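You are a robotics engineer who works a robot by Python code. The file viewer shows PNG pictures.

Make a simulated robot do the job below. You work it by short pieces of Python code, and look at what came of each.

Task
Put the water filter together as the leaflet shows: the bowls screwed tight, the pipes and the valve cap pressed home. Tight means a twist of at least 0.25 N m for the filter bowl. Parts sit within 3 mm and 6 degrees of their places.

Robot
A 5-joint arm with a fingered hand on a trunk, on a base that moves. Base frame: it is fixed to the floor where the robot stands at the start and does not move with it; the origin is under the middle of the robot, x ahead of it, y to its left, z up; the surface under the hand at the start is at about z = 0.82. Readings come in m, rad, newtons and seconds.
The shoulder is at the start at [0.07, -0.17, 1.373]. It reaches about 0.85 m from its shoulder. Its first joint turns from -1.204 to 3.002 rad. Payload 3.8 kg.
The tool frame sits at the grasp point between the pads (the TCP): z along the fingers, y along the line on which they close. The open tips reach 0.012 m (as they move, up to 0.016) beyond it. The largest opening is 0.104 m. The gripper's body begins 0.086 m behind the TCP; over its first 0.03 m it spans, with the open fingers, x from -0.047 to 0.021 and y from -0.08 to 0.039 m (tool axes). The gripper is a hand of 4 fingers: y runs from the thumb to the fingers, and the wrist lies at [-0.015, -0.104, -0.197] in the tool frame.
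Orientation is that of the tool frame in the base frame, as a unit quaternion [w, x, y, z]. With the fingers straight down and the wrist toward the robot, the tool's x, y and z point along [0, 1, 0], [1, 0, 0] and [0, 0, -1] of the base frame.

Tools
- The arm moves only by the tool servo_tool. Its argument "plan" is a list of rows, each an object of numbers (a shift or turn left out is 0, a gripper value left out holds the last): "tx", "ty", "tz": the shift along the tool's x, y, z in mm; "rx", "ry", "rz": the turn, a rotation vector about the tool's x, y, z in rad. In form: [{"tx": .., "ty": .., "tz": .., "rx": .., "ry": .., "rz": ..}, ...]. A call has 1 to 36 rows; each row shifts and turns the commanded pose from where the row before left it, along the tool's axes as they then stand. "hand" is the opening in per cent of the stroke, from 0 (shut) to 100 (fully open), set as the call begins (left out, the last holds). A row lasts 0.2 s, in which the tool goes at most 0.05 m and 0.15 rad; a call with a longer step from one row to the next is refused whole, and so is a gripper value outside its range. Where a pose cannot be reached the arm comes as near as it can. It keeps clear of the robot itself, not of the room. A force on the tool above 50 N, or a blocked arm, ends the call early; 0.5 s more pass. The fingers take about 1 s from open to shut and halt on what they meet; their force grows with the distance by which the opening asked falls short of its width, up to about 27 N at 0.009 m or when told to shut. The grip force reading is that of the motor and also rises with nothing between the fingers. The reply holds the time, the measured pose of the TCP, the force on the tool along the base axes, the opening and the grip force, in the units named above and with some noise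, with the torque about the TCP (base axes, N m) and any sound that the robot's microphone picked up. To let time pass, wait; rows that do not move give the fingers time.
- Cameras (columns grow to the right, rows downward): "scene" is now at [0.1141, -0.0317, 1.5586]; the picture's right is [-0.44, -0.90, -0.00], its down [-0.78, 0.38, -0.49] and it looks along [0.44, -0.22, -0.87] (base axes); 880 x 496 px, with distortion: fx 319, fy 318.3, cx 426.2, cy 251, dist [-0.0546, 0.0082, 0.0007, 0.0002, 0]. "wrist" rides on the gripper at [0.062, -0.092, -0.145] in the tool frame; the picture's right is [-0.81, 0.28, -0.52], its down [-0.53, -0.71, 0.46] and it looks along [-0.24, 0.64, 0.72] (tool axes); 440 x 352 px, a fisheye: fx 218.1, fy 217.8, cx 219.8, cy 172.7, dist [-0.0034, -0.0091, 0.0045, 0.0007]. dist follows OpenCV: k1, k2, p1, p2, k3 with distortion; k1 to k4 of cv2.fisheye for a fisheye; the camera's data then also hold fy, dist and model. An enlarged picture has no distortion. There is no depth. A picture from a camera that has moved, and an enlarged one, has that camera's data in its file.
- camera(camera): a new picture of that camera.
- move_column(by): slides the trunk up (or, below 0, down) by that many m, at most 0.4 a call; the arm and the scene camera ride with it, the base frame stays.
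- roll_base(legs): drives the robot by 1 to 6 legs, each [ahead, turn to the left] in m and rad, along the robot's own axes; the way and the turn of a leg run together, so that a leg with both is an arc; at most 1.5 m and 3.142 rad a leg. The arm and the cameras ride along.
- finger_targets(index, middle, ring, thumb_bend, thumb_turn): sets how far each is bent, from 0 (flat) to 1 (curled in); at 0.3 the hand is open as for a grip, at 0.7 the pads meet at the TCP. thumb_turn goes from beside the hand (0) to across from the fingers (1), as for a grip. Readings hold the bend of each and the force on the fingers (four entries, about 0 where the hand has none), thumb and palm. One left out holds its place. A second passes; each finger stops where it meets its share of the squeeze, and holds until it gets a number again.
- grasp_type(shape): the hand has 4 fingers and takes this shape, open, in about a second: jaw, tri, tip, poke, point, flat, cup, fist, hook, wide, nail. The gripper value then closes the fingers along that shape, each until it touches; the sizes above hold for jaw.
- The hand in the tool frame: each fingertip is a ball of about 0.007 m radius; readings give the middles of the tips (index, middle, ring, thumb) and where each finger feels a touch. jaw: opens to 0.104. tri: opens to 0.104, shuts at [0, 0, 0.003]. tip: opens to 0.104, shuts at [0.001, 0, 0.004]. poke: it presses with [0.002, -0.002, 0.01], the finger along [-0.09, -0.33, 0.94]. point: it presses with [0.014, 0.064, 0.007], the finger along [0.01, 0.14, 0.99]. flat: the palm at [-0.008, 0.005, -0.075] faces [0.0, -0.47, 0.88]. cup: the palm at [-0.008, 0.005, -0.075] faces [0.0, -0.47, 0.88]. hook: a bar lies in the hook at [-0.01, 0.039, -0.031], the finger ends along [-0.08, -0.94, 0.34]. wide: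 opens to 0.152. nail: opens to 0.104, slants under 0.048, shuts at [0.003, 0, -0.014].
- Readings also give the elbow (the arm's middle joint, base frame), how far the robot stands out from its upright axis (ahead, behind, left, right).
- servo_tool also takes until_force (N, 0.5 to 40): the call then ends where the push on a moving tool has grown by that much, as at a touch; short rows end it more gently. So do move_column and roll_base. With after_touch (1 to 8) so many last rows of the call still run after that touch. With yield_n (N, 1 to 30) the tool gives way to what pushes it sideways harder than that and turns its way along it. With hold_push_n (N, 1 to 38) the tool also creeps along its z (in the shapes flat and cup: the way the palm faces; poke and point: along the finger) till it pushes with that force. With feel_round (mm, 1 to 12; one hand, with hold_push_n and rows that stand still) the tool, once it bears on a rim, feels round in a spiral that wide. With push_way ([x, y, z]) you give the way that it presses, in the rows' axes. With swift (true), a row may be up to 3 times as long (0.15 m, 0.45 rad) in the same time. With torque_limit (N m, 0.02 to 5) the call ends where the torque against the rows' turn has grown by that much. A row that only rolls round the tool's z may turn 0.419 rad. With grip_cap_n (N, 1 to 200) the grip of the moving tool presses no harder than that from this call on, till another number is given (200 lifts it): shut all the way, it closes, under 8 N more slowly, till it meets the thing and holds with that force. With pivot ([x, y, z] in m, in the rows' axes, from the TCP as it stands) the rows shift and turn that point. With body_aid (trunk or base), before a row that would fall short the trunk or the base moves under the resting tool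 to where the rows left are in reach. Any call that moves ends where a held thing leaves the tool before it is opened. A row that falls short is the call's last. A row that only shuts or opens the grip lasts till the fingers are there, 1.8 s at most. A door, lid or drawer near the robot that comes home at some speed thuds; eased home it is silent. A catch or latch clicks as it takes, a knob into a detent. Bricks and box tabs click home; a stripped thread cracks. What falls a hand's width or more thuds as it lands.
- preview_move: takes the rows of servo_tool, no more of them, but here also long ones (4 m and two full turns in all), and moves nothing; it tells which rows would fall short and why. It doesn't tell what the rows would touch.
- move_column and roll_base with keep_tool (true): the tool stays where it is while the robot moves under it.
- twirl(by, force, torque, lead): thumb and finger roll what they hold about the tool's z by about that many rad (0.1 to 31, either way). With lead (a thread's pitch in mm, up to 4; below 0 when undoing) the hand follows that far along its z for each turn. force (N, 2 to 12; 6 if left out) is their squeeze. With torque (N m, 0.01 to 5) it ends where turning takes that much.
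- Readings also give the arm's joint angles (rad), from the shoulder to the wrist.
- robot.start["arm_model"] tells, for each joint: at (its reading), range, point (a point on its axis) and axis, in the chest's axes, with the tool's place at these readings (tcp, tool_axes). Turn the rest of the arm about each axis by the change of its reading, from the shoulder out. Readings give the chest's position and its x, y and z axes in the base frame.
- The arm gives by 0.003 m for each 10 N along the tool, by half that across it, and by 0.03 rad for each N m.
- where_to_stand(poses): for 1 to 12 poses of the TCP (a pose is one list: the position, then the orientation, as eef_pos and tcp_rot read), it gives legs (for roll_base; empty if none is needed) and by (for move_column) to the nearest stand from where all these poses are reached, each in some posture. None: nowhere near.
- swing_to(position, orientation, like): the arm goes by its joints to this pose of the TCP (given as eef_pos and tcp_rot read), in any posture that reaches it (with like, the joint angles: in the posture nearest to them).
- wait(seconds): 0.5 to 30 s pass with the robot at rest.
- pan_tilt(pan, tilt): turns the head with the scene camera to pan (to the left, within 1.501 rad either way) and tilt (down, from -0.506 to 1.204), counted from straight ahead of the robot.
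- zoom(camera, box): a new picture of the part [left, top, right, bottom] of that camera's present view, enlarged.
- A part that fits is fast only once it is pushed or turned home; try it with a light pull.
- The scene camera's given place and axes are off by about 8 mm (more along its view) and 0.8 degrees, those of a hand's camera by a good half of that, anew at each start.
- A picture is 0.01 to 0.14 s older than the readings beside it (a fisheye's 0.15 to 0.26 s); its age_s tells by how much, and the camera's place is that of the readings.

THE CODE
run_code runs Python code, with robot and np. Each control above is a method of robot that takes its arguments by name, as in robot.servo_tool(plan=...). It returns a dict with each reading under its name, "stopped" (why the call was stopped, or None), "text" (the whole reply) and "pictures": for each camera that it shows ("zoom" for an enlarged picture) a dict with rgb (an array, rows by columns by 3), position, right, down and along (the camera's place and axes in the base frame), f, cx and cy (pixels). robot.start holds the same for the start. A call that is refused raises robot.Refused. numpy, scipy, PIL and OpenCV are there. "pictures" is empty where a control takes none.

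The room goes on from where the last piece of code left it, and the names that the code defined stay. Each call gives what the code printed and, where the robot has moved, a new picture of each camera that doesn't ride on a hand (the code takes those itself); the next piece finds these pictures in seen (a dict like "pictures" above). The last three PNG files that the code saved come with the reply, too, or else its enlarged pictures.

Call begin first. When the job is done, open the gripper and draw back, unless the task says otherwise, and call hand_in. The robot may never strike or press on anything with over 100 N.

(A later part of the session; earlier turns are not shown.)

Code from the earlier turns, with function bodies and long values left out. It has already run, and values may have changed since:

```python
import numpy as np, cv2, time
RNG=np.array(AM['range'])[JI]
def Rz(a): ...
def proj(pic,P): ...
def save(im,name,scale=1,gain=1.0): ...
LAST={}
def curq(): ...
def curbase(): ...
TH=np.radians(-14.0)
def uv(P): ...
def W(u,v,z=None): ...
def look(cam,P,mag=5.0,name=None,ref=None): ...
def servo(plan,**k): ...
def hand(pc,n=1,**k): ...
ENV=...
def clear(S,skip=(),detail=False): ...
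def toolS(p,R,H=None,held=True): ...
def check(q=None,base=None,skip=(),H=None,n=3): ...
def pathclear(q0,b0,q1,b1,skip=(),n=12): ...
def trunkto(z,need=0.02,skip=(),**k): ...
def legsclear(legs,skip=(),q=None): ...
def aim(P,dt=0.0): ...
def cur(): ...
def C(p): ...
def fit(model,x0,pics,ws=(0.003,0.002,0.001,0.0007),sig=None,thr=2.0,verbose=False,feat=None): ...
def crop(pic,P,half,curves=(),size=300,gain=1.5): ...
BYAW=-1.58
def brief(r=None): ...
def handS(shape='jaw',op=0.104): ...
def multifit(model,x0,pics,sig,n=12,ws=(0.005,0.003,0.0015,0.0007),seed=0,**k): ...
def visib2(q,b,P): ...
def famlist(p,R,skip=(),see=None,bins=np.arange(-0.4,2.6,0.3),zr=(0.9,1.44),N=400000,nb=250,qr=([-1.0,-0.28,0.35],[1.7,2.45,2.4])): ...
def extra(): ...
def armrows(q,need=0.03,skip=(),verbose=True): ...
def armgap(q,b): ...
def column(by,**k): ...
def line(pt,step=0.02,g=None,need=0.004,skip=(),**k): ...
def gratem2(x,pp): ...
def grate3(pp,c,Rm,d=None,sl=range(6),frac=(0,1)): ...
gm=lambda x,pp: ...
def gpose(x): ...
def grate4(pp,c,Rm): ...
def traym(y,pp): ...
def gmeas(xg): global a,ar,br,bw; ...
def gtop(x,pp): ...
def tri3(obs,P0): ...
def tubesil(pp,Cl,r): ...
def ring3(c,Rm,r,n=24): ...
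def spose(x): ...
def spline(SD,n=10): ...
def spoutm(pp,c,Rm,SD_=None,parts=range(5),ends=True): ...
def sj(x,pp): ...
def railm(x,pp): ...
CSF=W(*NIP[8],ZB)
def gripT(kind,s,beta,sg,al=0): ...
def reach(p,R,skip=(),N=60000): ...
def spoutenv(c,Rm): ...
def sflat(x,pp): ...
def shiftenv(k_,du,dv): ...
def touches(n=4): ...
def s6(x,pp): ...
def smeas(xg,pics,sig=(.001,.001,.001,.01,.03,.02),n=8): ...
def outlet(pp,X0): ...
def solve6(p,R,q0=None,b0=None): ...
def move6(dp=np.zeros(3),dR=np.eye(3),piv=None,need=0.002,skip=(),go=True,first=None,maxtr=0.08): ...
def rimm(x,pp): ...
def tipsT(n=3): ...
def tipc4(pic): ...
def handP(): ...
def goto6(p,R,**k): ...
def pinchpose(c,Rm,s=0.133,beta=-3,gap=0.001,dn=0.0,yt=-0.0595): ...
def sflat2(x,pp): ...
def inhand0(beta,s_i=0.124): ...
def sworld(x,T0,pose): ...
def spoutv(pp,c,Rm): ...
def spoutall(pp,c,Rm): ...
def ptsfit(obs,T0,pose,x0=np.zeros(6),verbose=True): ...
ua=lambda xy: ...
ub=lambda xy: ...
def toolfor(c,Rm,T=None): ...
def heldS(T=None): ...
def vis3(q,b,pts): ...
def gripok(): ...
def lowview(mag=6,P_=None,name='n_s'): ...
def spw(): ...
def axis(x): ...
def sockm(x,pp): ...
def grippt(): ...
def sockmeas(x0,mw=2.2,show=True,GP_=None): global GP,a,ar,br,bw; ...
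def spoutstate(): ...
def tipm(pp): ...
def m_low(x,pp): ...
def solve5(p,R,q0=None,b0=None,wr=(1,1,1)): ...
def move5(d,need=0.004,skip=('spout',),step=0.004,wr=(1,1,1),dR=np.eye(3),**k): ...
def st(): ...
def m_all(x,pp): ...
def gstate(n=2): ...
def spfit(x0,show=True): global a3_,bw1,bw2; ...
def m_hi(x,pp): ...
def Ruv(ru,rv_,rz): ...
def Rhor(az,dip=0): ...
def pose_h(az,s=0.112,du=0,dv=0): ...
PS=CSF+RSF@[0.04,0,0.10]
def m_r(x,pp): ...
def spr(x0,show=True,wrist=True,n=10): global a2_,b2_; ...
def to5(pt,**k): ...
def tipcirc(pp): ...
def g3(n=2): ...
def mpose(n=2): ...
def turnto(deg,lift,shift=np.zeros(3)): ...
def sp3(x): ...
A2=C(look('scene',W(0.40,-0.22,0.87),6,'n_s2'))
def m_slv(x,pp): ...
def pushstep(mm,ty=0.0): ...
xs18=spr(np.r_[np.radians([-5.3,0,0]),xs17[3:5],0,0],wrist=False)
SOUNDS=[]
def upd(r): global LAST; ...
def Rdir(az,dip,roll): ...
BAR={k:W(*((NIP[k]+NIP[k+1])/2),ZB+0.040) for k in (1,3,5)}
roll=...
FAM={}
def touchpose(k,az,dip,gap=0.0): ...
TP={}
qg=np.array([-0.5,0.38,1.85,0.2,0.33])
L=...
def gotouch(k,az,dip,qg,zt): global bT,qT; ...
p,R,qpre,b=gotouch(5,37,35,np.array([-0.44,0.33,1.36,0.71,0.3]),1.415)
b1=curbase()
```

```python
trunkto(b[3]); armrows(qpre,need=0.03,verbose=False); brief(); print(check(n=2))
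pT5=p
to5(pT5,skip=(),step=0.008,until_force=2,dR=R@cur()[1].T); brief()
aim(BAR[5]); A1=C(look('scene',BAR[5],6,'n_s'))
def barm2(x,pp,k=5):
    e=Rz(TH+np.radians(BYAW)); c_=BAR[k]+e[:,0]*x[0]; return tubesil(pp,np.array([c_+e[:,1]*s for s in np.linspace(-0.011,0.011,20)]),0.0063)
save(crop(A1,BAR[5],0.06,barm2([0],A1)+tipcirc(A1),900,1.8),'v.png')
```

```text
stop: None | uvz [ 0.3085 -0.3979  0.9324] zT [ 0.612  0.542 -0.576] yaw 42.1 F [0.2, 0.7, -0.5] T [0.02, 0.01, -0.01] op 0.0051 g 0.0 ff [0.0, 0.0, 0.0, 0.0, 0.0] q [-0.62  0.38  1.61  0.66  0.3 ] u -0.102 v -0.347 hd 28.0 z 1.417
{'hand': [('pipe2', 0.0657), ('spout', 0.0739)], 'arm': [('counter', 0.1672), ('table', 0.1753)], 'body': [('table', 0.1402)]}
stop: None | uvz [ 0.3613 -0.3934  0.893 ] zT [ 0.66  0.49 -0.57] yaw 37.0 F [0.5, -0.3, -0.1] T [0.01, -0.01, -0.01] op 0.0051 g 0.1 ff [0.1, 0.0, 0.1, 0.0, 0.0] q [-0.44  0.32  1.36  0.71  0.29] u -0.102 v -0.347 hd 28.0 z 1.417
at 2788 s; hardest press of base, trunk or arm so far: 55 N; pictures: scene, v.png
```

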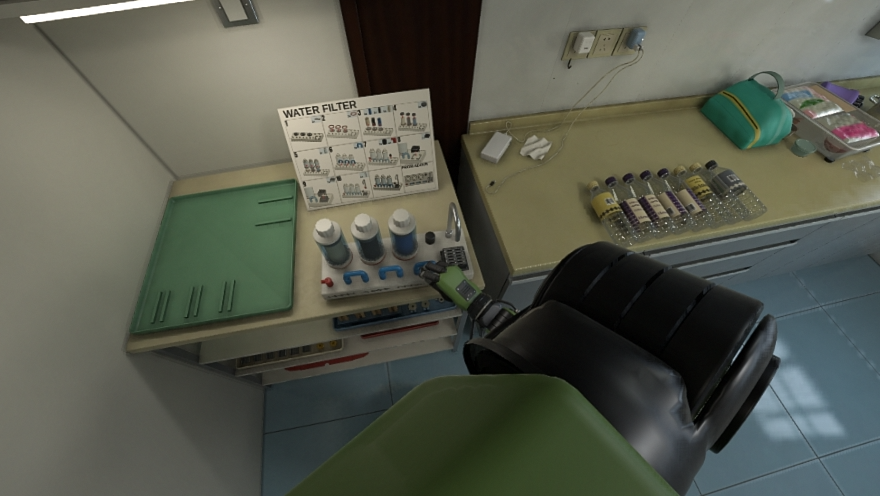

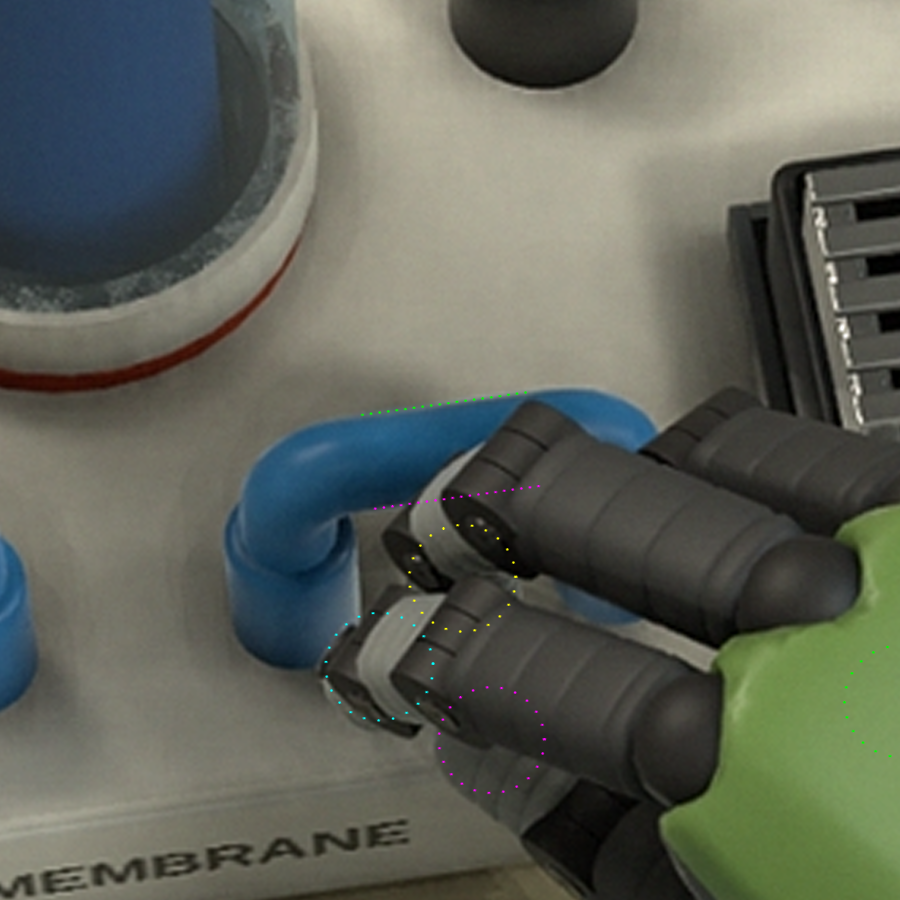

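```python
def baredge(k,pp):
    def m(x,q):
        cs=barm2(x,q,k); return [min(cs,key=lambda c_:proj(q,c_)[:,1].mean())]
    x=multifit(m,np.zeros(1),[pp],[.001],n=4,ws=(0.004,0.002,0.001)); return x[0]*1e3,fit.info
def wiggle(k,pre=0.004,nmax=14):
    global A0,A1
    A0=C(look('scene',BAR[k],6,'n_s')); e0=baredge(k,A0); u0=uv(cur()[0])[0]; print('before',e0)
    move5([pre,0,0],skip=('pipe1','pipe2','pipe3','spout'),until_force=1.5,step=0.001)
    for i in range(nmax):
        ff=np.array(LAST['finger forces'][:5])
        if ff.max()>0.8: break
        move5([0.0007,0,0],skip=('pipe1','pipe2','pipe3','spout')); upd(robot.wait(seconds=0.5)); print('%.1f'%((uv(cur()[0])[0]-u0)*1e3),LAST['finger forces'][:5],uv(LAST['mean force']).round(1))
    A1=C(look('scene',BAR[k],6,'n_s')); print('pushed',baredge(k,A1),LAST.get('touch'))
    move5([-0.012,0,0],skip=('pipe1','pipe2','pipe3','spout')); A2=C(look('scene',BAR[k],6,'n_s')); print('after',baredge(k,A2))
    save(np.hstack([crop(A,BAR[k],0.045,barm2([0],A,k),600,1.8) for A in (A0,A1,A2)]),'v.png')
wiggle(5)
```

```text
before (np.float64(-0.396868526417356), 'inl 1.00 med 0.10mm')
2.1 [0.0, 0.0, 0.1, 0.0, 0.1] [-0.  -0.  -0.2]
2.7 [0.0, 0.0, 0.0, 0.1, 0.1] [0.2 0.1 0.2]
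3.8 [0.0, 0.0, 0.0, 0.0, 0.1] [-0.1 -0.1 -0. ]
5.3 [0.1, 0.0, 0.0, 0.0, 0.0] [0.2 0.  0.2]
5.4 [0.0, 3.2, 0.0, 0.0, 0.0] [-2.9 -0.8  1.5]
pushed (np.float64(-0.33549742407301747), 'inl 0.90 med 0.14mm') [None, [-0.0119, 0.0141, 0.009], None, None]
after (np.float64(-0.32032498349979993), 'inl 1.00 med 0.07mm')
at 2796 s; hardest press of base, trunk or arm so far: 55 N; pictures: scene, v.png
```

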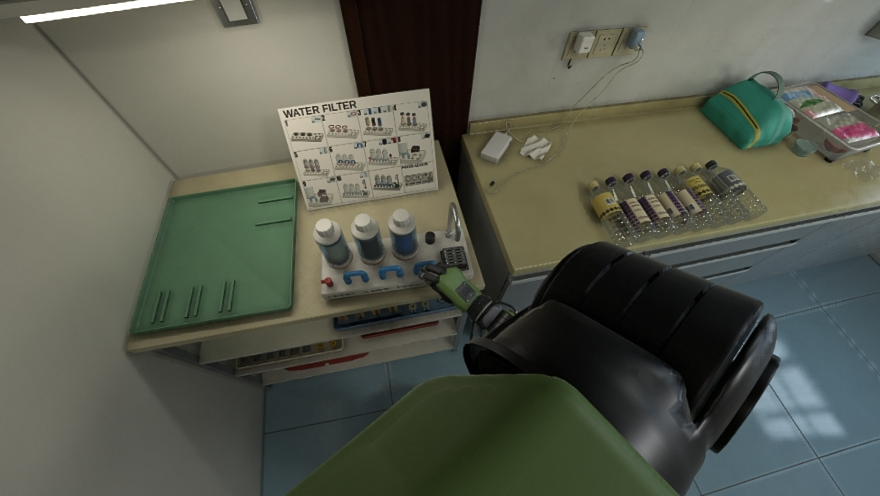

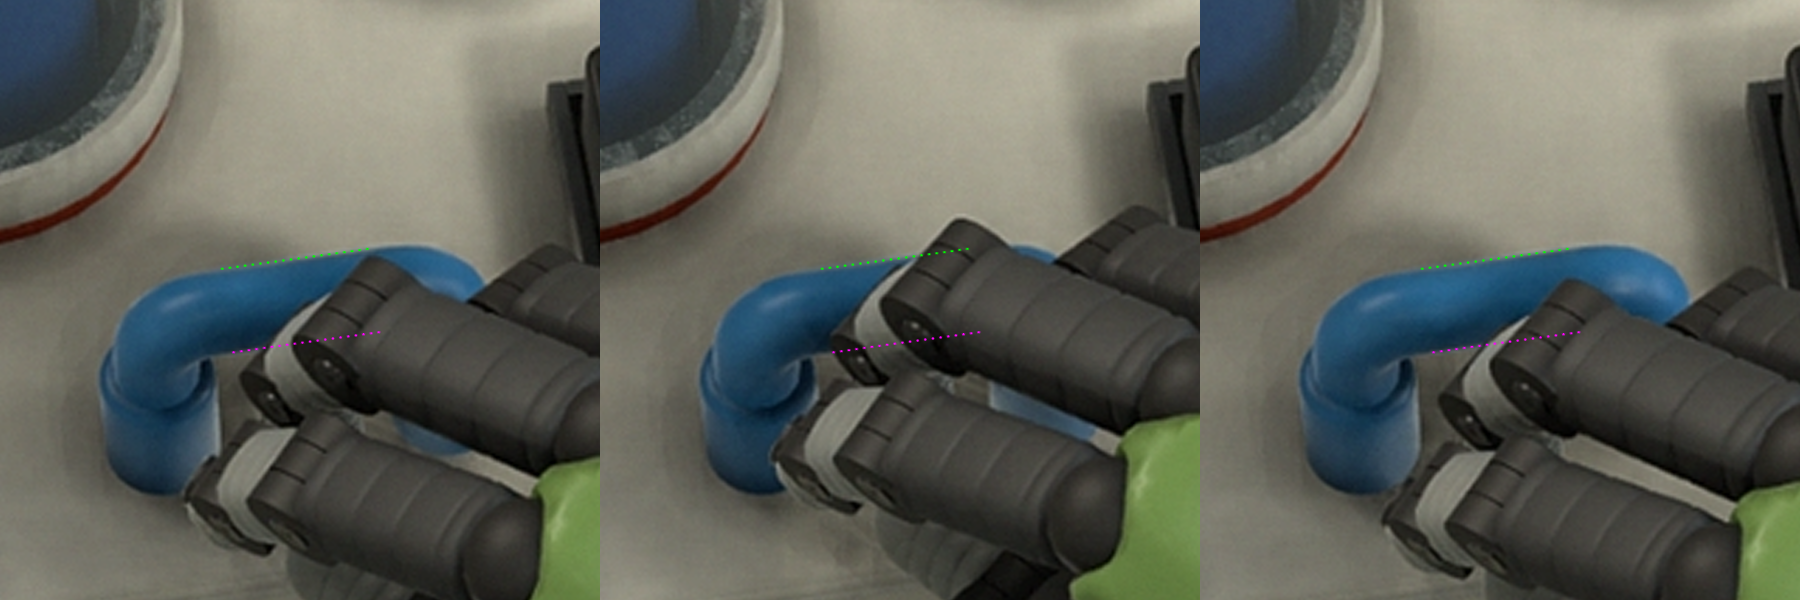

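```python
SKP=('pipe1','pipe2','pipe3','spout','elbow','nips')
def wiggle(k,pre=0.003,nmax=6,edge=None,Pk=None):
    global A0,A1,A2
    edge=edge or (lambda pp:baredge(k,pp)); Pk=BAR[k] if Pk is None else Pk
    aim(Pk); A0=C(look('scene',Pk,6,'n_s')); u0=uv(cur()[0])[0]; print('before',edge(A0))
    move5([pre,0,0],skip=SKP,until_force=1.2,step=0.001)
    for i in range(nmax):
        ff=np.array(LAST['finger forces'][:5])
        if ff.max()>0.6: break
        move5([0.003,0,0],skip=SKP,step=0.00015,until_force=1.1); upd(robot.wait(seconds=0.5)); print('%.1f'%((uv(cur()[0])[0]-u0)*1e3),LAST['finger forces'][:5],uv(LAST['mean force']).round(1))
    A1=C(look('scene',Pk,6,'n_s')); print('pushed',edge(A1),LAST.get('touch'))
    move5([-0.012,0,0],skip=SKP); A2=C(look('scene',Pk,6,'n_s')); print('after',edge(A2))
    save(np.hstack([crop(A,Pk,0.045,(),600,1.8) for A in (A0,A1,A2)]),'v.png')
def totouch(k):
    _,az,dip,q_,b_,*r_=TP[k]
    move5([-0.04,0,0.04],skip=('nips',),step=0.01)
    p,R,qpre,b=gotouch(k,az,dip,q_,b_[3])
    if b[3]>curbase()[3]: trunkto(b[3])
    armrows(qpre,need=0.03,verbose=False); trunkto(b[3],need=0.03,until_force=6); assert not LAST['stopped']
    to5(p,skip=(),step=0.008,until_force=2,dR=R@cur()[1].T); brief()
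totouch(3); wiggle(3)
```

```text
[-0.45  0.11  1.72  0.34  0.1 ] [-0.61  0.01  1.95  0.27  0.02] 1.350
stop: None | uvz [ 0.3642 -0.3034  0.8952] zT [ 0.7    0.424 -0.574] yaw 30.8 F [-0.1, 0.5, 0.3] T [-0.01, -0.02, 0.03] op 0.0052 g 0.0 ff [0.0, 0.0, 0.0, 0.0, 0.1] q [-0.45  0.11  1.72  0.34  0.11] u -0.103 v -0.347 hd 28.0 z 1.352
before (np.float64(-0.48797587612053184), 'inl 0.90 med 0.07mm')
6.4 [0.0, 0.0, 0.0, 0.0, 0.1] [ 0.1  0.  -0.1]
STOPPED stopped in row 12: the force on the tool changed by as much as was asked; the commanded pose now lies on the row's line, as far along as the tool got
7.2 [0.0, 0.7, 0.0, 0.0, 0.0] [-1.  -0.3  0.2]
pushed (np.float64(-0.1527982939475199), 'inl 0.50 med 0.27mm') [None, [-0.0129, 0.0119, 0.0106], None, None]
after (np.float64(-0.36037004650761106), 'inl 1.00 med 0.04mm')
at 2820 s; hardest press of base, trunk or arm so far: 55 N; pictures: scene, v.png
```

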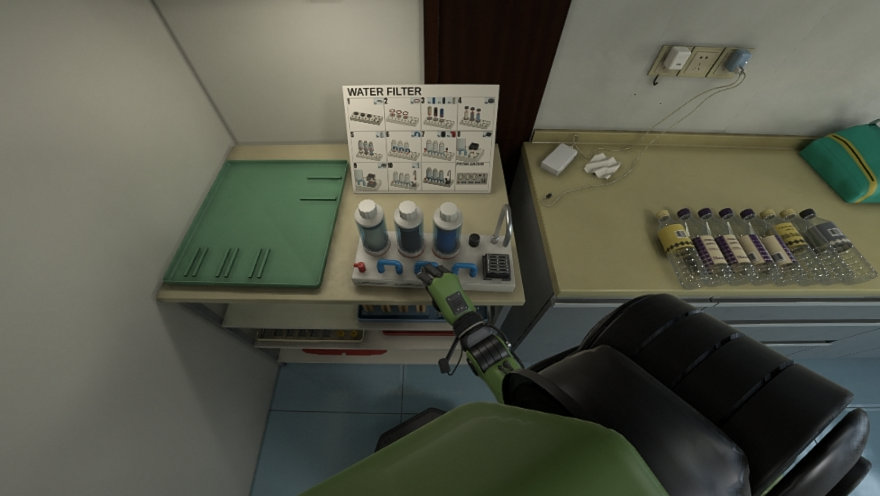

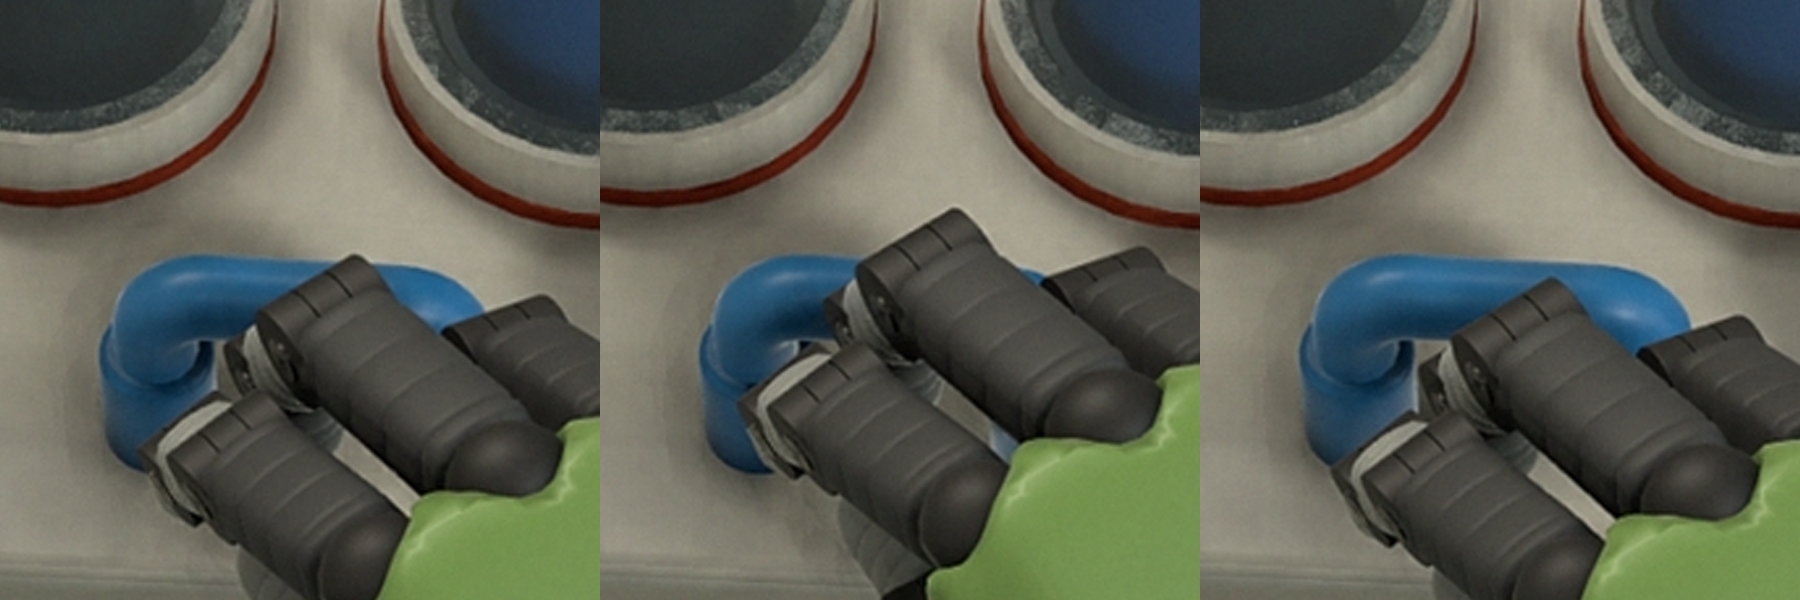

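```python
totouch(1); wiggle(1); print(SOUNDS); print(ENV['elbow'],ENV['valve'])
```

```text
[-0.29 -0.17  1.48  0.41 -0.16] [-0.46 -0.35  1.72  0.36 -0.3 ] 1.381
[-0.59 -0.01  1.94  0.26  0.  ] [-0.46 -0.35  1.72  0.36 -0.3 ] trunk 1.378 None ['out of reach, approached as far as the arm can: row 2 (row 2']
[-0.59 -0.01  1.94  0.26  0.  ] [-0.46 -0.35  1.72  0.36 -0.3 ] trunk 1.379 None ['out of reach, approached as far as the arm can: row 1 (row 1']
Traceback (most recent call last):
  File "code441", line 1, in <module>
    totouch(1); wiggle(1); print(SOUNDS); print(ENV['elbow'],ENV['valve'])
    ~~~~~~~^^^
  File "code440", line 19, in totouch
    armrows(qpre,need=0.03,verbose=False); trunkto(b[3],need=0.03,until_force=6); assert not LAST['stopped']
    ~~~~~~~^^^^^^^^^^^^^^^^^^^^^^^^^^^^^^
  File "code223", line 13, in armrows
    if np.abs(curq()-q).max()>d-0.01 and e>0.1: raise RuntimeError('arm makes no way')
                                                ^^^^^^^^^^^^^^^^^^^^^^^^^^^^^^^^^^^^^^
RuntimeError: arm makes no way
at 2823 s; hardest press of base, trunk or arm so far: 55 N; pictures: scene
```

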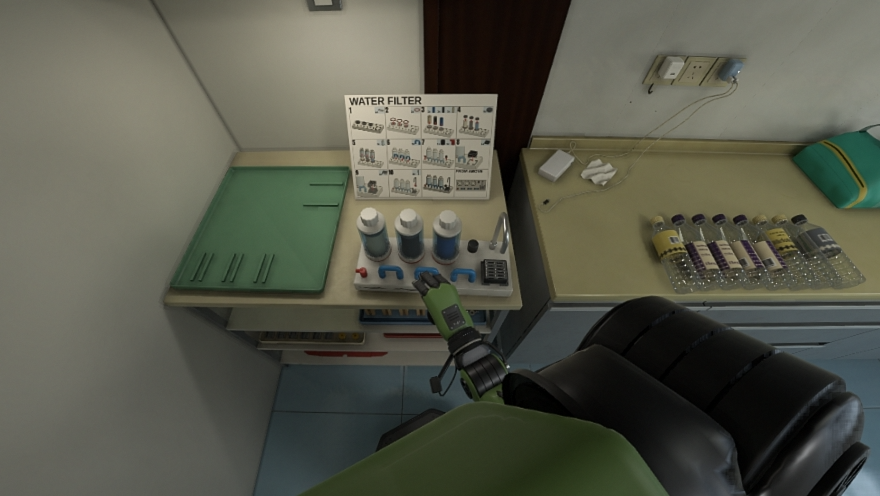

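```python
print(extra()); servo([{}]); print(extra(),curq())
print(legsclear([[0,np.radians(12)]],()))
roll([[0,np.radians(12)]]); brief()
b=curbase(); L=[]
for az in range(25,70,3):
    for dip in (35,45):
        p,R,i=touchpose(1,az,dip,0.008); q,dt,res=solve6(p,R,qg,np.r_[b[:3],1.35]); b1=b.copy(); b1[3]=1.35+dt
        if np.abs(res).max()<0.03 and b1[3]<1.45:
            c=check(q,b1,(),n=3); v=visib2(q,b1,np.array([BAR[1]+W(0,0.02,0),BAR[1]+W(0,0.0225,-0.02)])); print(az,dip,q.round(2),'%.3f %.3f'%(b1[3],v),c['hand'][1],c['arm'][0]); L.append((0,az,dip,q,b1))
```

```text
["out of reach, approached as far as the arm can: row 1 (row 1: the arm would meet the robot's body; short by 0.013 m and 0.035 rad)"]
[] [-0.59  -0.009  1.937  0.258  0.   ]
(0.0774, ('hand', 'pipe1', 'u -0.103 v -0.347 hd 28.0 z 1.379'))
Traceback (most recent call last):
  File "code442", line 3, in <module>
    roll([[0,np.radians(12)]]); brief()
    ~~~~^^^^^^^^^^^^^^^^^^^^^^
TypeError: 'int' object is not callable
at 2824 s; hardest press of base, trunk or arm so far: 55 N; pictures: scene
```

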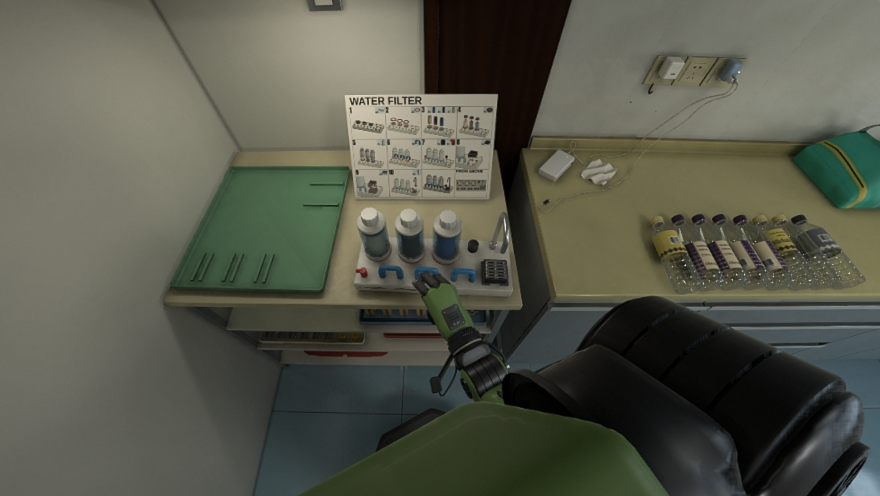

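```python
def roll(legs,**k): return upd(robot.roll_base(legs=[[float(a_),float(t_)] for a_,t_ in legs],**k))
roll([[0,np.radians(12)]]); brief()
b=curbase(); L=[]
for az in range(25,70,3):
    for dip in (35,45):
        p,R,i=touchpose(1,az,dip,0.008); q,dt,res=solve6(p,R,qg,np.r_[b[:3],1.35]); b1=b.copy(); b1[3]=1.35+dt
        if np.abs(res).max()<0.03 and b1[3]<1.45:
            c=check(q,b1,(),n=3); v=visib2(q,b1,np.array([BAR[1]+W(0,0.02,0),BAR[1]+W(0,0.0225,-0.02)])); print(len(L),az,dip,q.round(2),'%.3f %.3f'%(b1[3],v),c['hand'][1],c['arm'][0]); L.append((0,az,dip,q,b1))
```

```text
stop: None | uvz [ 0.2998 -0.2122  0.9592] zT [ 0.629  0.526 -0.573] yaw 38.7 F [0.4, 0.1, -0.5] T [0.0, 0.03, 0.0] op 0.0049 g 0.2 ff [0.0, 0.1, 0.0, 0.0, 0.1] q [-0.59 -0.01  1.94  0.26  0.  ] u -0.103 v -0.347 hd 39.7 z 1.379
0 43 35 [-0.36  0.15  1.51  0.47  0.14] 1.389 0.042 ('fbase', 0.0171) ('table', 0.102)
1 43 45 [-0.43  0.19  1.84  0.02  0.18] 1.351 0.026 ('fbase', 0.0195) ('pipe2', 0.1187)
2 46 35 [-0.45  0.23  1.82  0.24  0.21] 1.316 0.040 ('fbase', 0.0171) ('table', 0.0955)
3 46 45 [-0.47  0.33  2.14 -0.23  0.29] 1.267 0.025 ('fbase', 0.0195) ('pipe2', 0.1105)
4 49 35 [-0.47  0.32  1.98  0.12  0.29] 1.273 0.040 ('fbase', 0.0171) ('table', 0.0888)
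5 49 45 [-0.46  0.48  2.3  -0.37  0.43] 1.214 0.026 ('fbase', 0.0194) ('pipe2', 0.102)
6 52 35 [-0.48  0.41  2.07  0.06  0.36] 1.244 0.041 ('fbase', 0.017) ('fbase', 0.0807)
7 52 45 [-0.45  0.62  2.37 -0.43  0.56] 1.182 0.028 ('fbase', 0.0194) ('pipe2', 0.0932)
8 55 35 [-0.49  0.5   2.12  0.03  0.44] 1.224 0.043 ('fbase', 0.017) ('fbase', 0.072)
9 55 45 [-0.45  0.73  2.39 -0.42  0.65] 1.168 0.030 ('fbase', 0.0194) ('pipe2', 0.0841)
10 58 35 [-0.49  0.58  2.15  0.03  0.51] 1.209 0.045 ('fbase', 0.017) ('fbase', 0.0631)
11 58 45 [-0.46  0.82  2.38 -0.37  0.72] 1.164 0.032 ('fbase', 0.0194) ('pipe2', 0.0748)
12 61 35 [-0.49  0.66  2.16  0.04  0.57] 1.197 0.047 ('fbase', 0.017) ('fbase', 0.0542)
13 61 45 [-0.46  0.89  2.36 -0.31  0.78] 1.162 0.035 ('fbase', 0.0193) ('pipe2', 0.0655)
14 64 35 [-0.49  0.73  2.16  0.07  0.63] 1.188 0.049 ('fbase', 0.017) ('fbase', 0.0454)
15 64 45 [-0.47  0.96  2.34 -0.25  0.83] 1.160 0.037 ('fbase', 0.0193) ('pipe2', 0.0564)
16 67 35 [-0.48  0.8   2.16  0.1   0.69] 1.179 0.051 ('fbase', 0.017) ('drip', 0.035)
17 67 45 [-0.48  1.02  2.31 -0.18  0.87] 1.158 0.039 ('fbase', 0.0193) ('pipe2', 0.0474)
at 2825 s; hardest press of base, trunk or arm so far: 55 N; pictures: scene
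```

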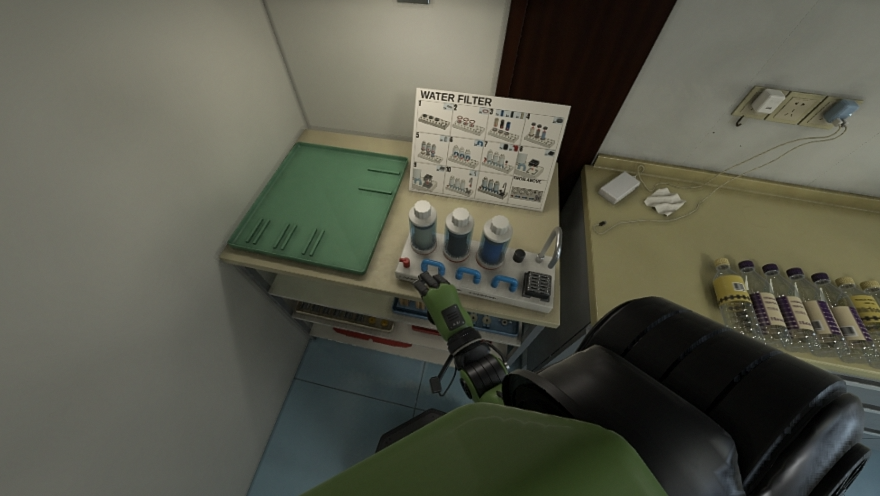

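```python
p,R,qpre,b=gotouch(1,43,35,L[0][3],L[0][4][3])
trunkto(b[3]); armrows(qpre,need=0.03,verbose=False)
to5(p,skip=(),step=0.008,until_force=2,dR=R@cur()[1].T); brief(); wiggle(1); print(SOUNDS); print(ENV['elbow'],ENV['valve'])
```

```text
[-0.36  0.15  1.51  0.47  0.14] [-0.52  0.06  1.76  0.37  0.06] 1.389
stop: None | uvz [ 0.3681 -0.2168  0.8929] zT [ 0.597  0.559 -0.576] yaw 43.0 F [0.6, 0.1, -0.8] T [-0.03, 0.03, 0.03] op 0.0049 g 0.1 ff [0.0, 0.0, 0.0, 0.1, 0.0] q [-0.36  0.15  1.52  0.45  0.14] u -0.103 v -0.347 hd 39.7 z 1.387
before (np.float64(-0.16779133891169484), 'inl 0.80 med 0.05mm')
5.1 [0.1, 0.0, 0.2, 0.0, 0.1] [-0.2  0.3 -0.1]
STOPPED stopped in row 12: the force on the tool changed by as much as was asked; the commanded pose now lies on the row's line, as far along as the tool got
6.0 [0.1, 0.2, 0.0, 0.1, 0.1] [-0.2  0.2 -0.1]
STOPPED stopped in row 2: the force on the tool changed by as much as was asked; the commanded pose now lies on the row's line, as far along as the tool got
5.9 [0.0, 1.1, 0.1, 0.0, 0.0] [-1.1 -0.6  0.6]
pushed (np.float64(0.9380427869480091), 'inl 0.25 med 0.51mm') [None, [-0.0127, 0.0107, 0.0113], None, None]
after (np.float64(-0.4007145926940192), 'inl 1.00 med 0.04mm')
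[]
[('cyl', np.float64(0.40287800630464454), np.float64(-0.14685794597235713), 0.0087, 0.8586, 0.8826), ('box', np.float64(0.39787800630464454), np.float64(0.40887800630464455), np.float64(-0.14685794597235713), np.float64(-0.12985794597235711), 0.8736, 0.8836)] [('cyl', np.float64(0.4855503236240176), np.float64(-0.42702296162765535), 0.0137, 0.8586, 0.8836)]
at 2843 s; hardest press of base, trunk or arm so far: 55 N; pictures: scene, v.png
```

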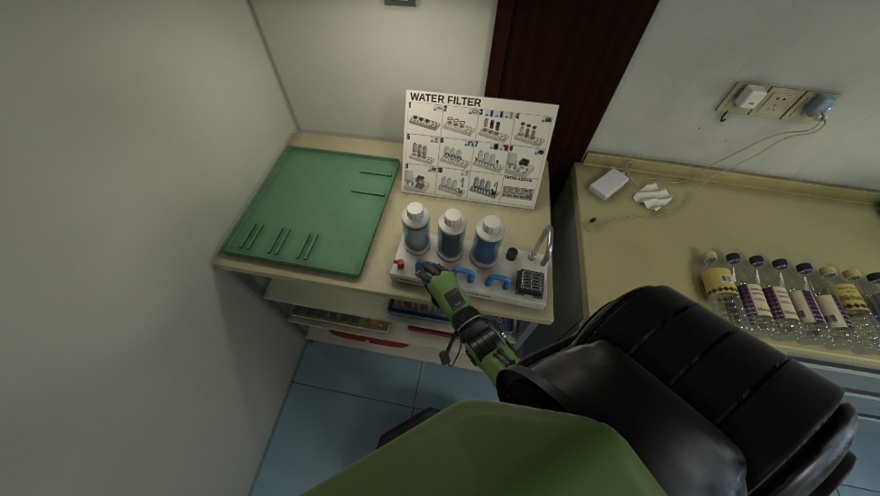

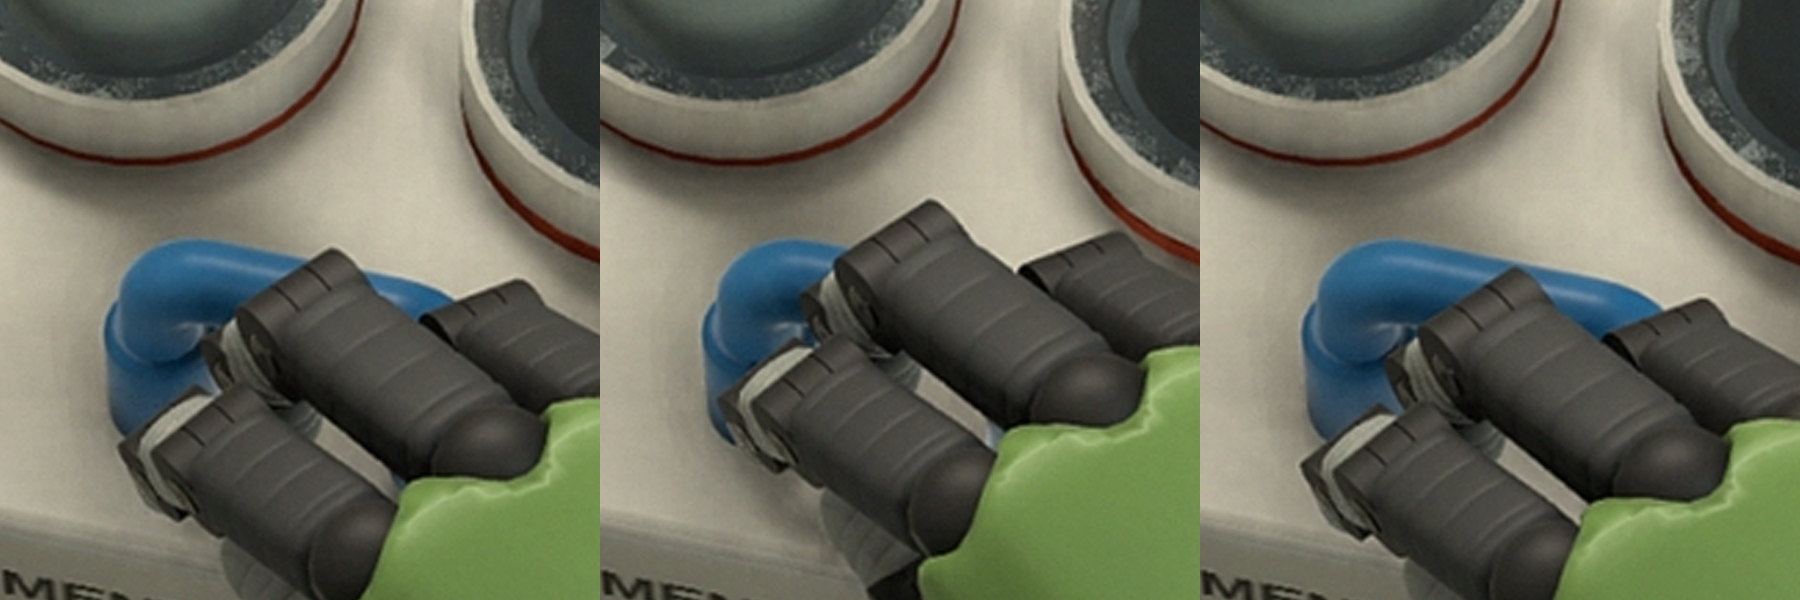

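```python
move5([-0.04,0,0.05],skip=('nips',),step=0.01); trunkto(1.42)
lg=[[0,TH+np.radians(28)-curbase()[2]]]; m_=legsclear(lg,()); print(m_); assert m_[0]>0.04
roll(lg); print(LAST['stopped'])
armrows([-0.62,0.38,1.61,0.66,0.3],need=0.04,verbose=False); brief()
armrows([-0.61,1.0,1.15,1.52,2.35],need=0.04,verbose=False); brief()
HS=handS('tri',0.036); hand(0.036/0.104*100,4)
armrows([-0.32,0.97,1.08,1.04,2.48],need=0.03,verbose=False); brief(); print(check(n=2))
```

```text
(0.075, ('hand', 'pipe1', 'u -0.103 v -0.348 hd 28.0 z 1.419'))
None
stop: None | uvz [ 0.3092 -0.3938  0.9367] zT [ 0.618  0.547 -0.565] yaw 42.6 F [0.2, 0.8, -0.4] T [-0.01, 0.0, 0.02] op 0.0047 g 0.1 ff [0.0, 0.1, 0.0, 0.1, 0.0] q [-0.62  0.38  1.61  0.66  0.3 ] u -0.103 v -0.348 hd 28.1 z 1.417
stop: None | uvz [ 0.3099 -0.5687  1.0885] zT [-0.411  0.904  0.118] yaw 23.9 F [-0.8, 0.1, 0.5] T [-0.02, 0.0, 0.01] op 0.0047 g 0.1 ff [0.0, 0.0, 0.0, 0.0, 0.0] q [-0.61  0.99  1.14  1.53  2.35] u -0.102 v -0.347 hd 28.1 z 1.419
stop: None | uvz [ 0.4785 -0.5529  1.083 ] zT [-0.014  1.     0.011] yaw 0.8 F [1.2, -0.7, -0.3] T [0.01, 0.03, 0.0] op 0.0335 g 0.0 ff [0.0, 0.0, 0.0, 0.0, 0.0] q [-0.33  0.98  1.09  1.03  2.48] u -0.102 v -0.347 hd 28.1 z 1.419
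{'hand': [('spout', 0.0723), ('counter', 0.1688)], 'arm': [('counter', 0.1433), ('spout', 0.213)], 'body': [('table', 0.1402)]}
at 2863 s; hardest press of base, trunk or arm so far: 55 N; pictures: scene
```

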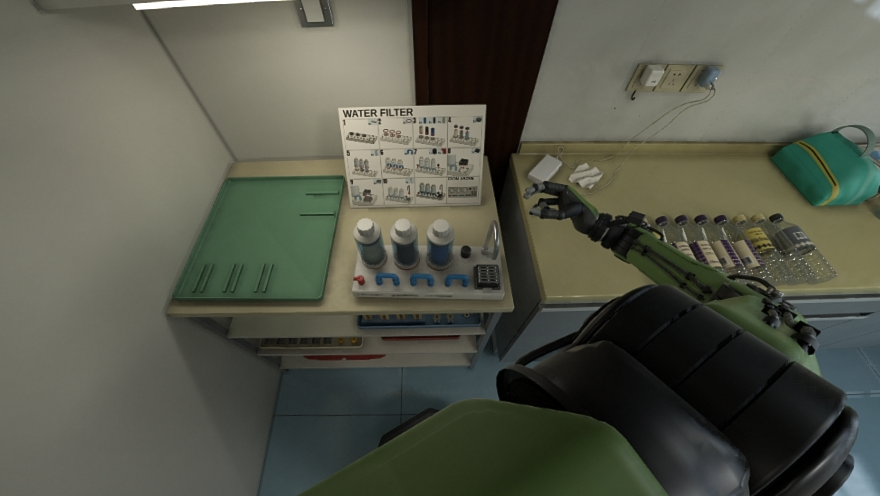

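```python
SG=0.102
trunkto(curbase()[3]+CSF[2]+SG-cur()[0][2],until_force=6); assert not LAST['stopped']; aim(PS)
xs19=spr(xs18,wrist=False,show=False); ENV['spout']=spoutenv(*sp3(xs19))
c,Rm=sp3(xs19); tube=c+Rm[:,2]*SG; R=Rhor(88); pg=tube-R[:,2]*0.0024+R[:,1]*0.0012
goto6(pg-R[:,2]*0.04,R,maxtr=0.06,need=0.01); to5(pg,skip=(),step=0.006,until_force=2)
p,R=mpose(2); print('tube in tool',(R.T@(tube-p)*1e3).round(1)); brief(); print(check(n=2))
a2_=C(look('scene',tube,6,'n_s'))
save(crop(a2_,tube,0.05,spoutm(a2_,c,Rm)+tipcirc(a2_),750,1.8),'v.png')
```

```text
lean u,v,yaw [-4.25  0.64 -0.22] [ 0.14 -0.39 -0.81 -0.08] inl 0.83 med 0.09mm
move6 dq [ 0.001 -0.051  0.098 -0.137 -0.057] trunk 0.0125 res 0.0 [('spout', 0.0261)] [('counter', 0.0606)]
tube in tool [-1.9 -2.1  1.7]
stop: None | uvz [ 0.4851 -0.4814  0.9622] zT [ 0.067  0.998 -0.003] yaw -3.8 F [-0.22, 0.05, -0.14] T [0.0, -0.02, -0.01] op 0.0335 g 0.1 ff [0.0, 0.0, 0.0, 0.0, 0.0] q [-0.32  0.88  1.32  0.73  2.38] u -0.103 v -0.347 hd 28.1 z 1.306
{'hand': [('spout', 0.0069), ('nips', 0.0573)], 'arm': [('counter', 0.0594), ('table', 0.1102)], 'body': [('table', 0.1408)]}
at 2878 s; hardest press of base, trunk or arm so far: 55 N; pictures: scene, v.png
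```

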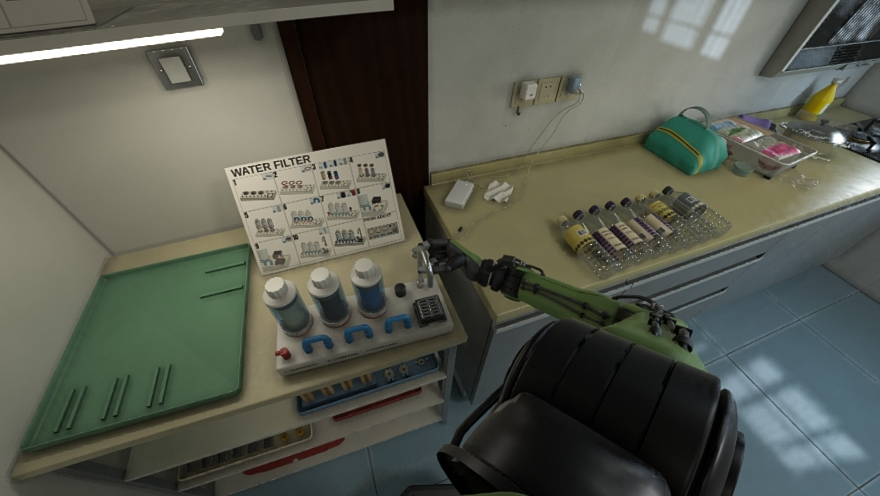

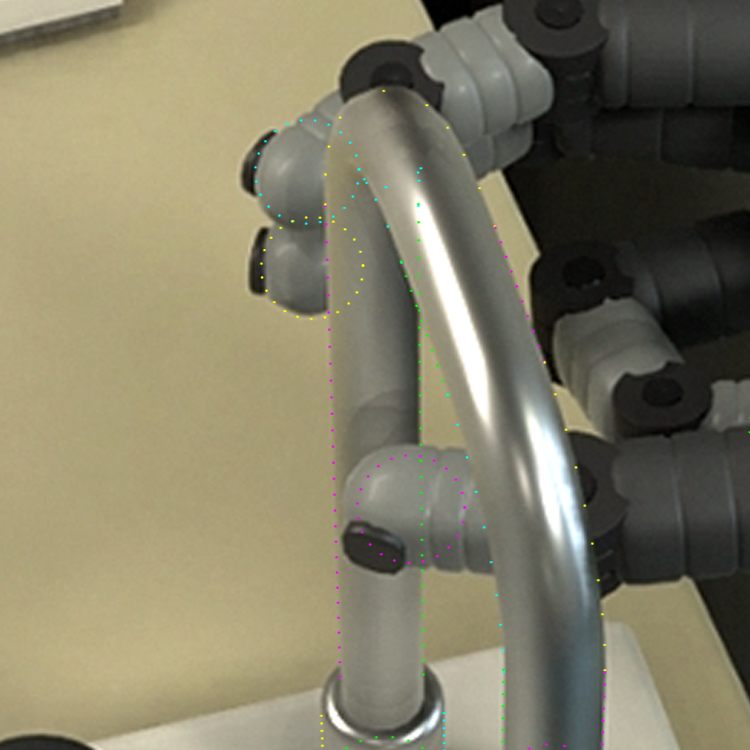

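```python
move5(uv(-R[:,2]*0.0013-R[:,1]*0.0006)); p,R=mpose(2); print('tube in tool',(R.T@(tube-p)*1e3).round(1))
servo([{}]*6,hand=0,grip_cap_n=4); F,Tm=g3()
x=spr(xs19,wrist=False,show=False,n=6)
ENV.pop('spout',None); HS=handS('tri',0.012)
move5([-x[0]*SG,-x[1]*SG,0.0004],step=0.003,until_force=3); F,Tm=g3()
servo([{}]*4,hand=0,grip_cap_n=7); F,Tm=g3()
xs20=spr(np.r_[0,0,0,x[3:]],wrist=False)
```

```text
tube in tool [-1.4 -2.1  1.5]
tcp [ 0.4852 -0.4809  0.9618] F [0.1 0.3 0.4] ff [2.4 2.8 5.2] touch [[9.2, 4.2, 2.6], [-9.2, 5.1, 2.9], [0.6, -7.5, 2.8]] op 0.0061 []
lean u,v,yaw [-3.13  0.45  0.1 ] [-0.   -0.35 -0.81 -0.08] inl 0.83 med 0.08mm
tcp [ 0.4893 -0.4835  0.9628] F [-0.1  0.3  0. ] ff [3.1 1.8 5.2] touch [[9.2, 4.1, 2.8], [-9.4, 4.4, 3.0], [0.1, -7.4, 3.3]] op 0.0064 []
tcp [ 0.4893 -0.4835  0.9627] F [-0.4  0.4 -0.1] ff [4.4 2.8 7.7] touch [[8.8, 3.6, 3.2], [-8.5, 4.2, 3.2], [-0.3, -8.0, 1.8]] op 0.0068 []
lean u,v,yaw [-0.42 -0.6  -0.48] [ 0.31 -0.39 -0.13  0.55] inl 0.81 med 0.11mm
at 2887 s; hardest press of base, trunk or arm so far: 55 N; pictures: scene, v.png
```

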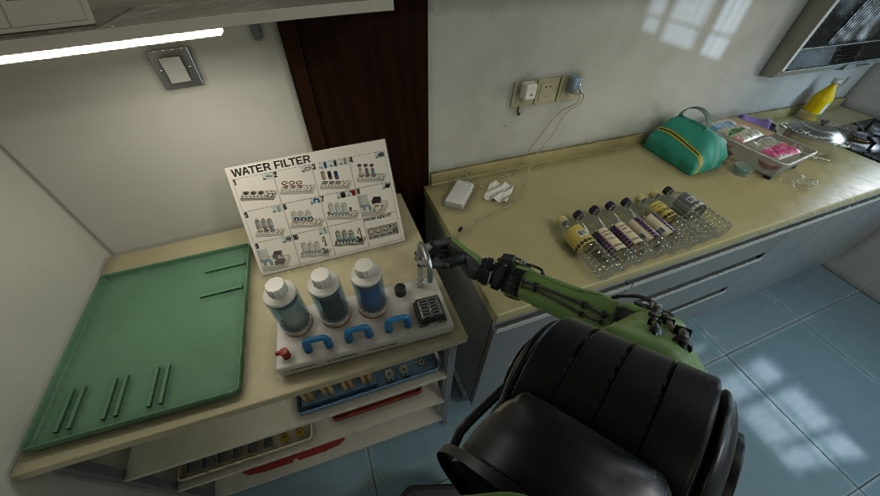

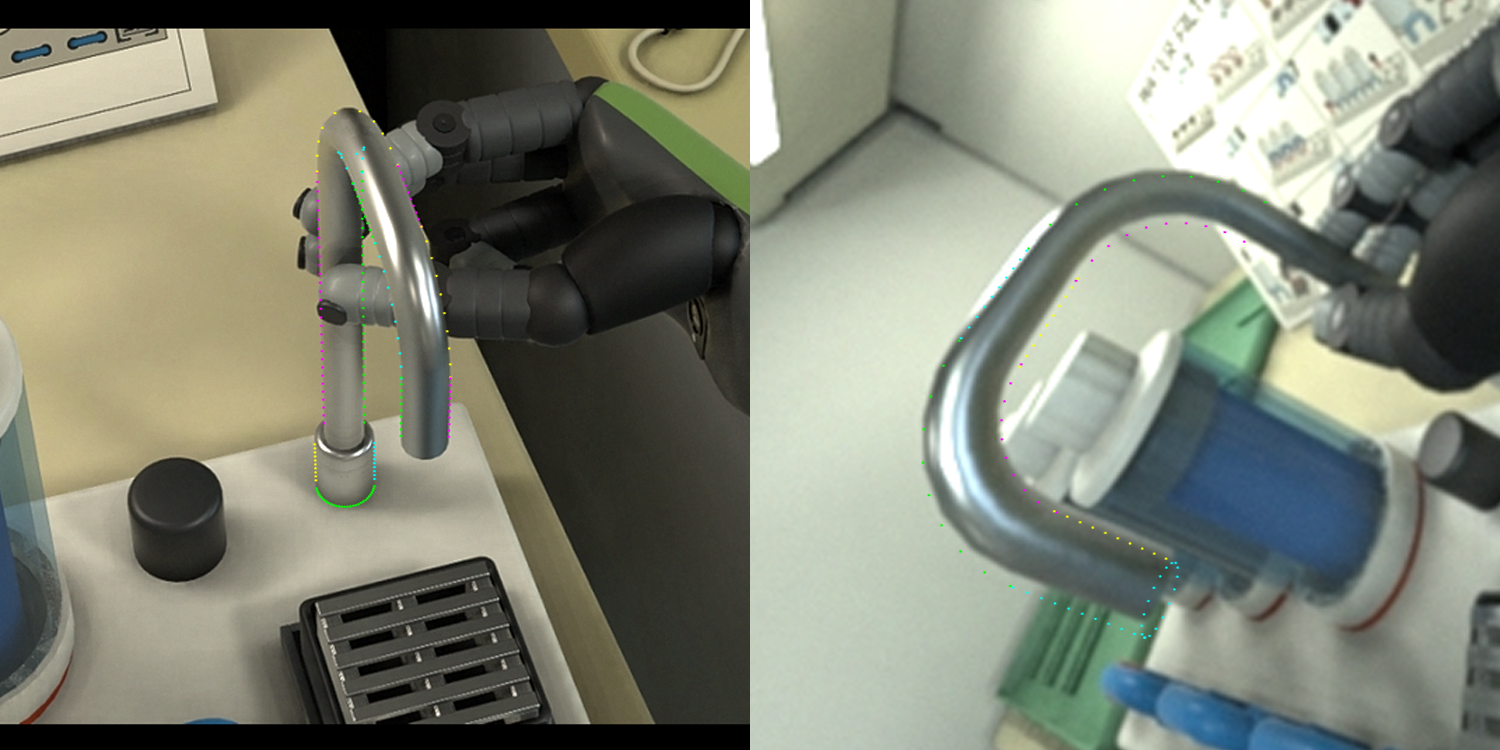

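```python
move5([0.0007,0.001,0]); z0=curbase()[3]
column(0.009,until_force=4); F,Tm=g3(1)
column(-0.007,until_force=3); F,Tm=g3(1)
for i in range(6):
    column(-0.0008,until_force=4); F,Tm=g3(1)
    if F[2]>0.3: break
xs21=spr(xs20,wrist=False,show=False,n=6); print(SOUNDS)
```

```text
tcp [ 0.4912 -0.4816  0.9711] F [-0.3  0.2 -0.5] ff [4.4 2.8 7.7] touch [[8.9, 3.8, 3.2], [-9.4, 3.6, 3.3], [0.1, -7.9, 2.1]] op 0.0069 []
tcp [ 0.4921 -0.4831  0.9644] F [-0.4  0.1 -0.7] ff [4.5 2.3 7.3] touch [[7.6, 3.9, 3.2], [-9.1, 3.9, 2.9], [-1.2, -8.0, 1.7]] op 0.0057 []
tcp [ 0.4911 -0.4814  0.964 ] F [-0.6  0.2 -0.7] ff [4.4 2.3 7.3] touch [[7.9, 4.2, 2.6], [-9.3, 4.4, 3.1], [-1.1, -8.6, 1.2]] op 0.0057 []
tcp [ 0.4911 -0.4815  0.9639] F [-0.5  0.1 -0.5] ff [5.1 2.2 7.8] touch [[9.0, 4.2, 3.3], [-9.1, 4.2, 2.5], [-0.4, -7.7, 3.3]] op 0.0053 []
tcp [ 0.4917 -0.4822  0.9617] F [-0.9  0.  -0.6] ff [5.1 2.2 7.5] touch [[8.4, 3.9, 2.8], [-9.3, 4.2, 2.9], [0.1, -7.8, 3.1]] op 0.0053 []
tcp [ 0.4915 -0.4824  0.9613] F [-0.5  0.2  1.7] ff [5.2 2.4 7.6] touch [[8.6, 4.1, 3.1], [-8.2, 3.5, 3.2], [-0.6, -7.1, 2.6]] op 0.0052 []
lean u,v,yaw [-0.38 -0.2  -2.09] [ 0.16 -0.14 -0.94  0.48] inl 0.79 med 0.09mm
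[]
at 2895 s; hardest press of base, trunk or arm so far: 55 N; pictures: scene, 3785_zoom.png, 3787_zoom.png
```

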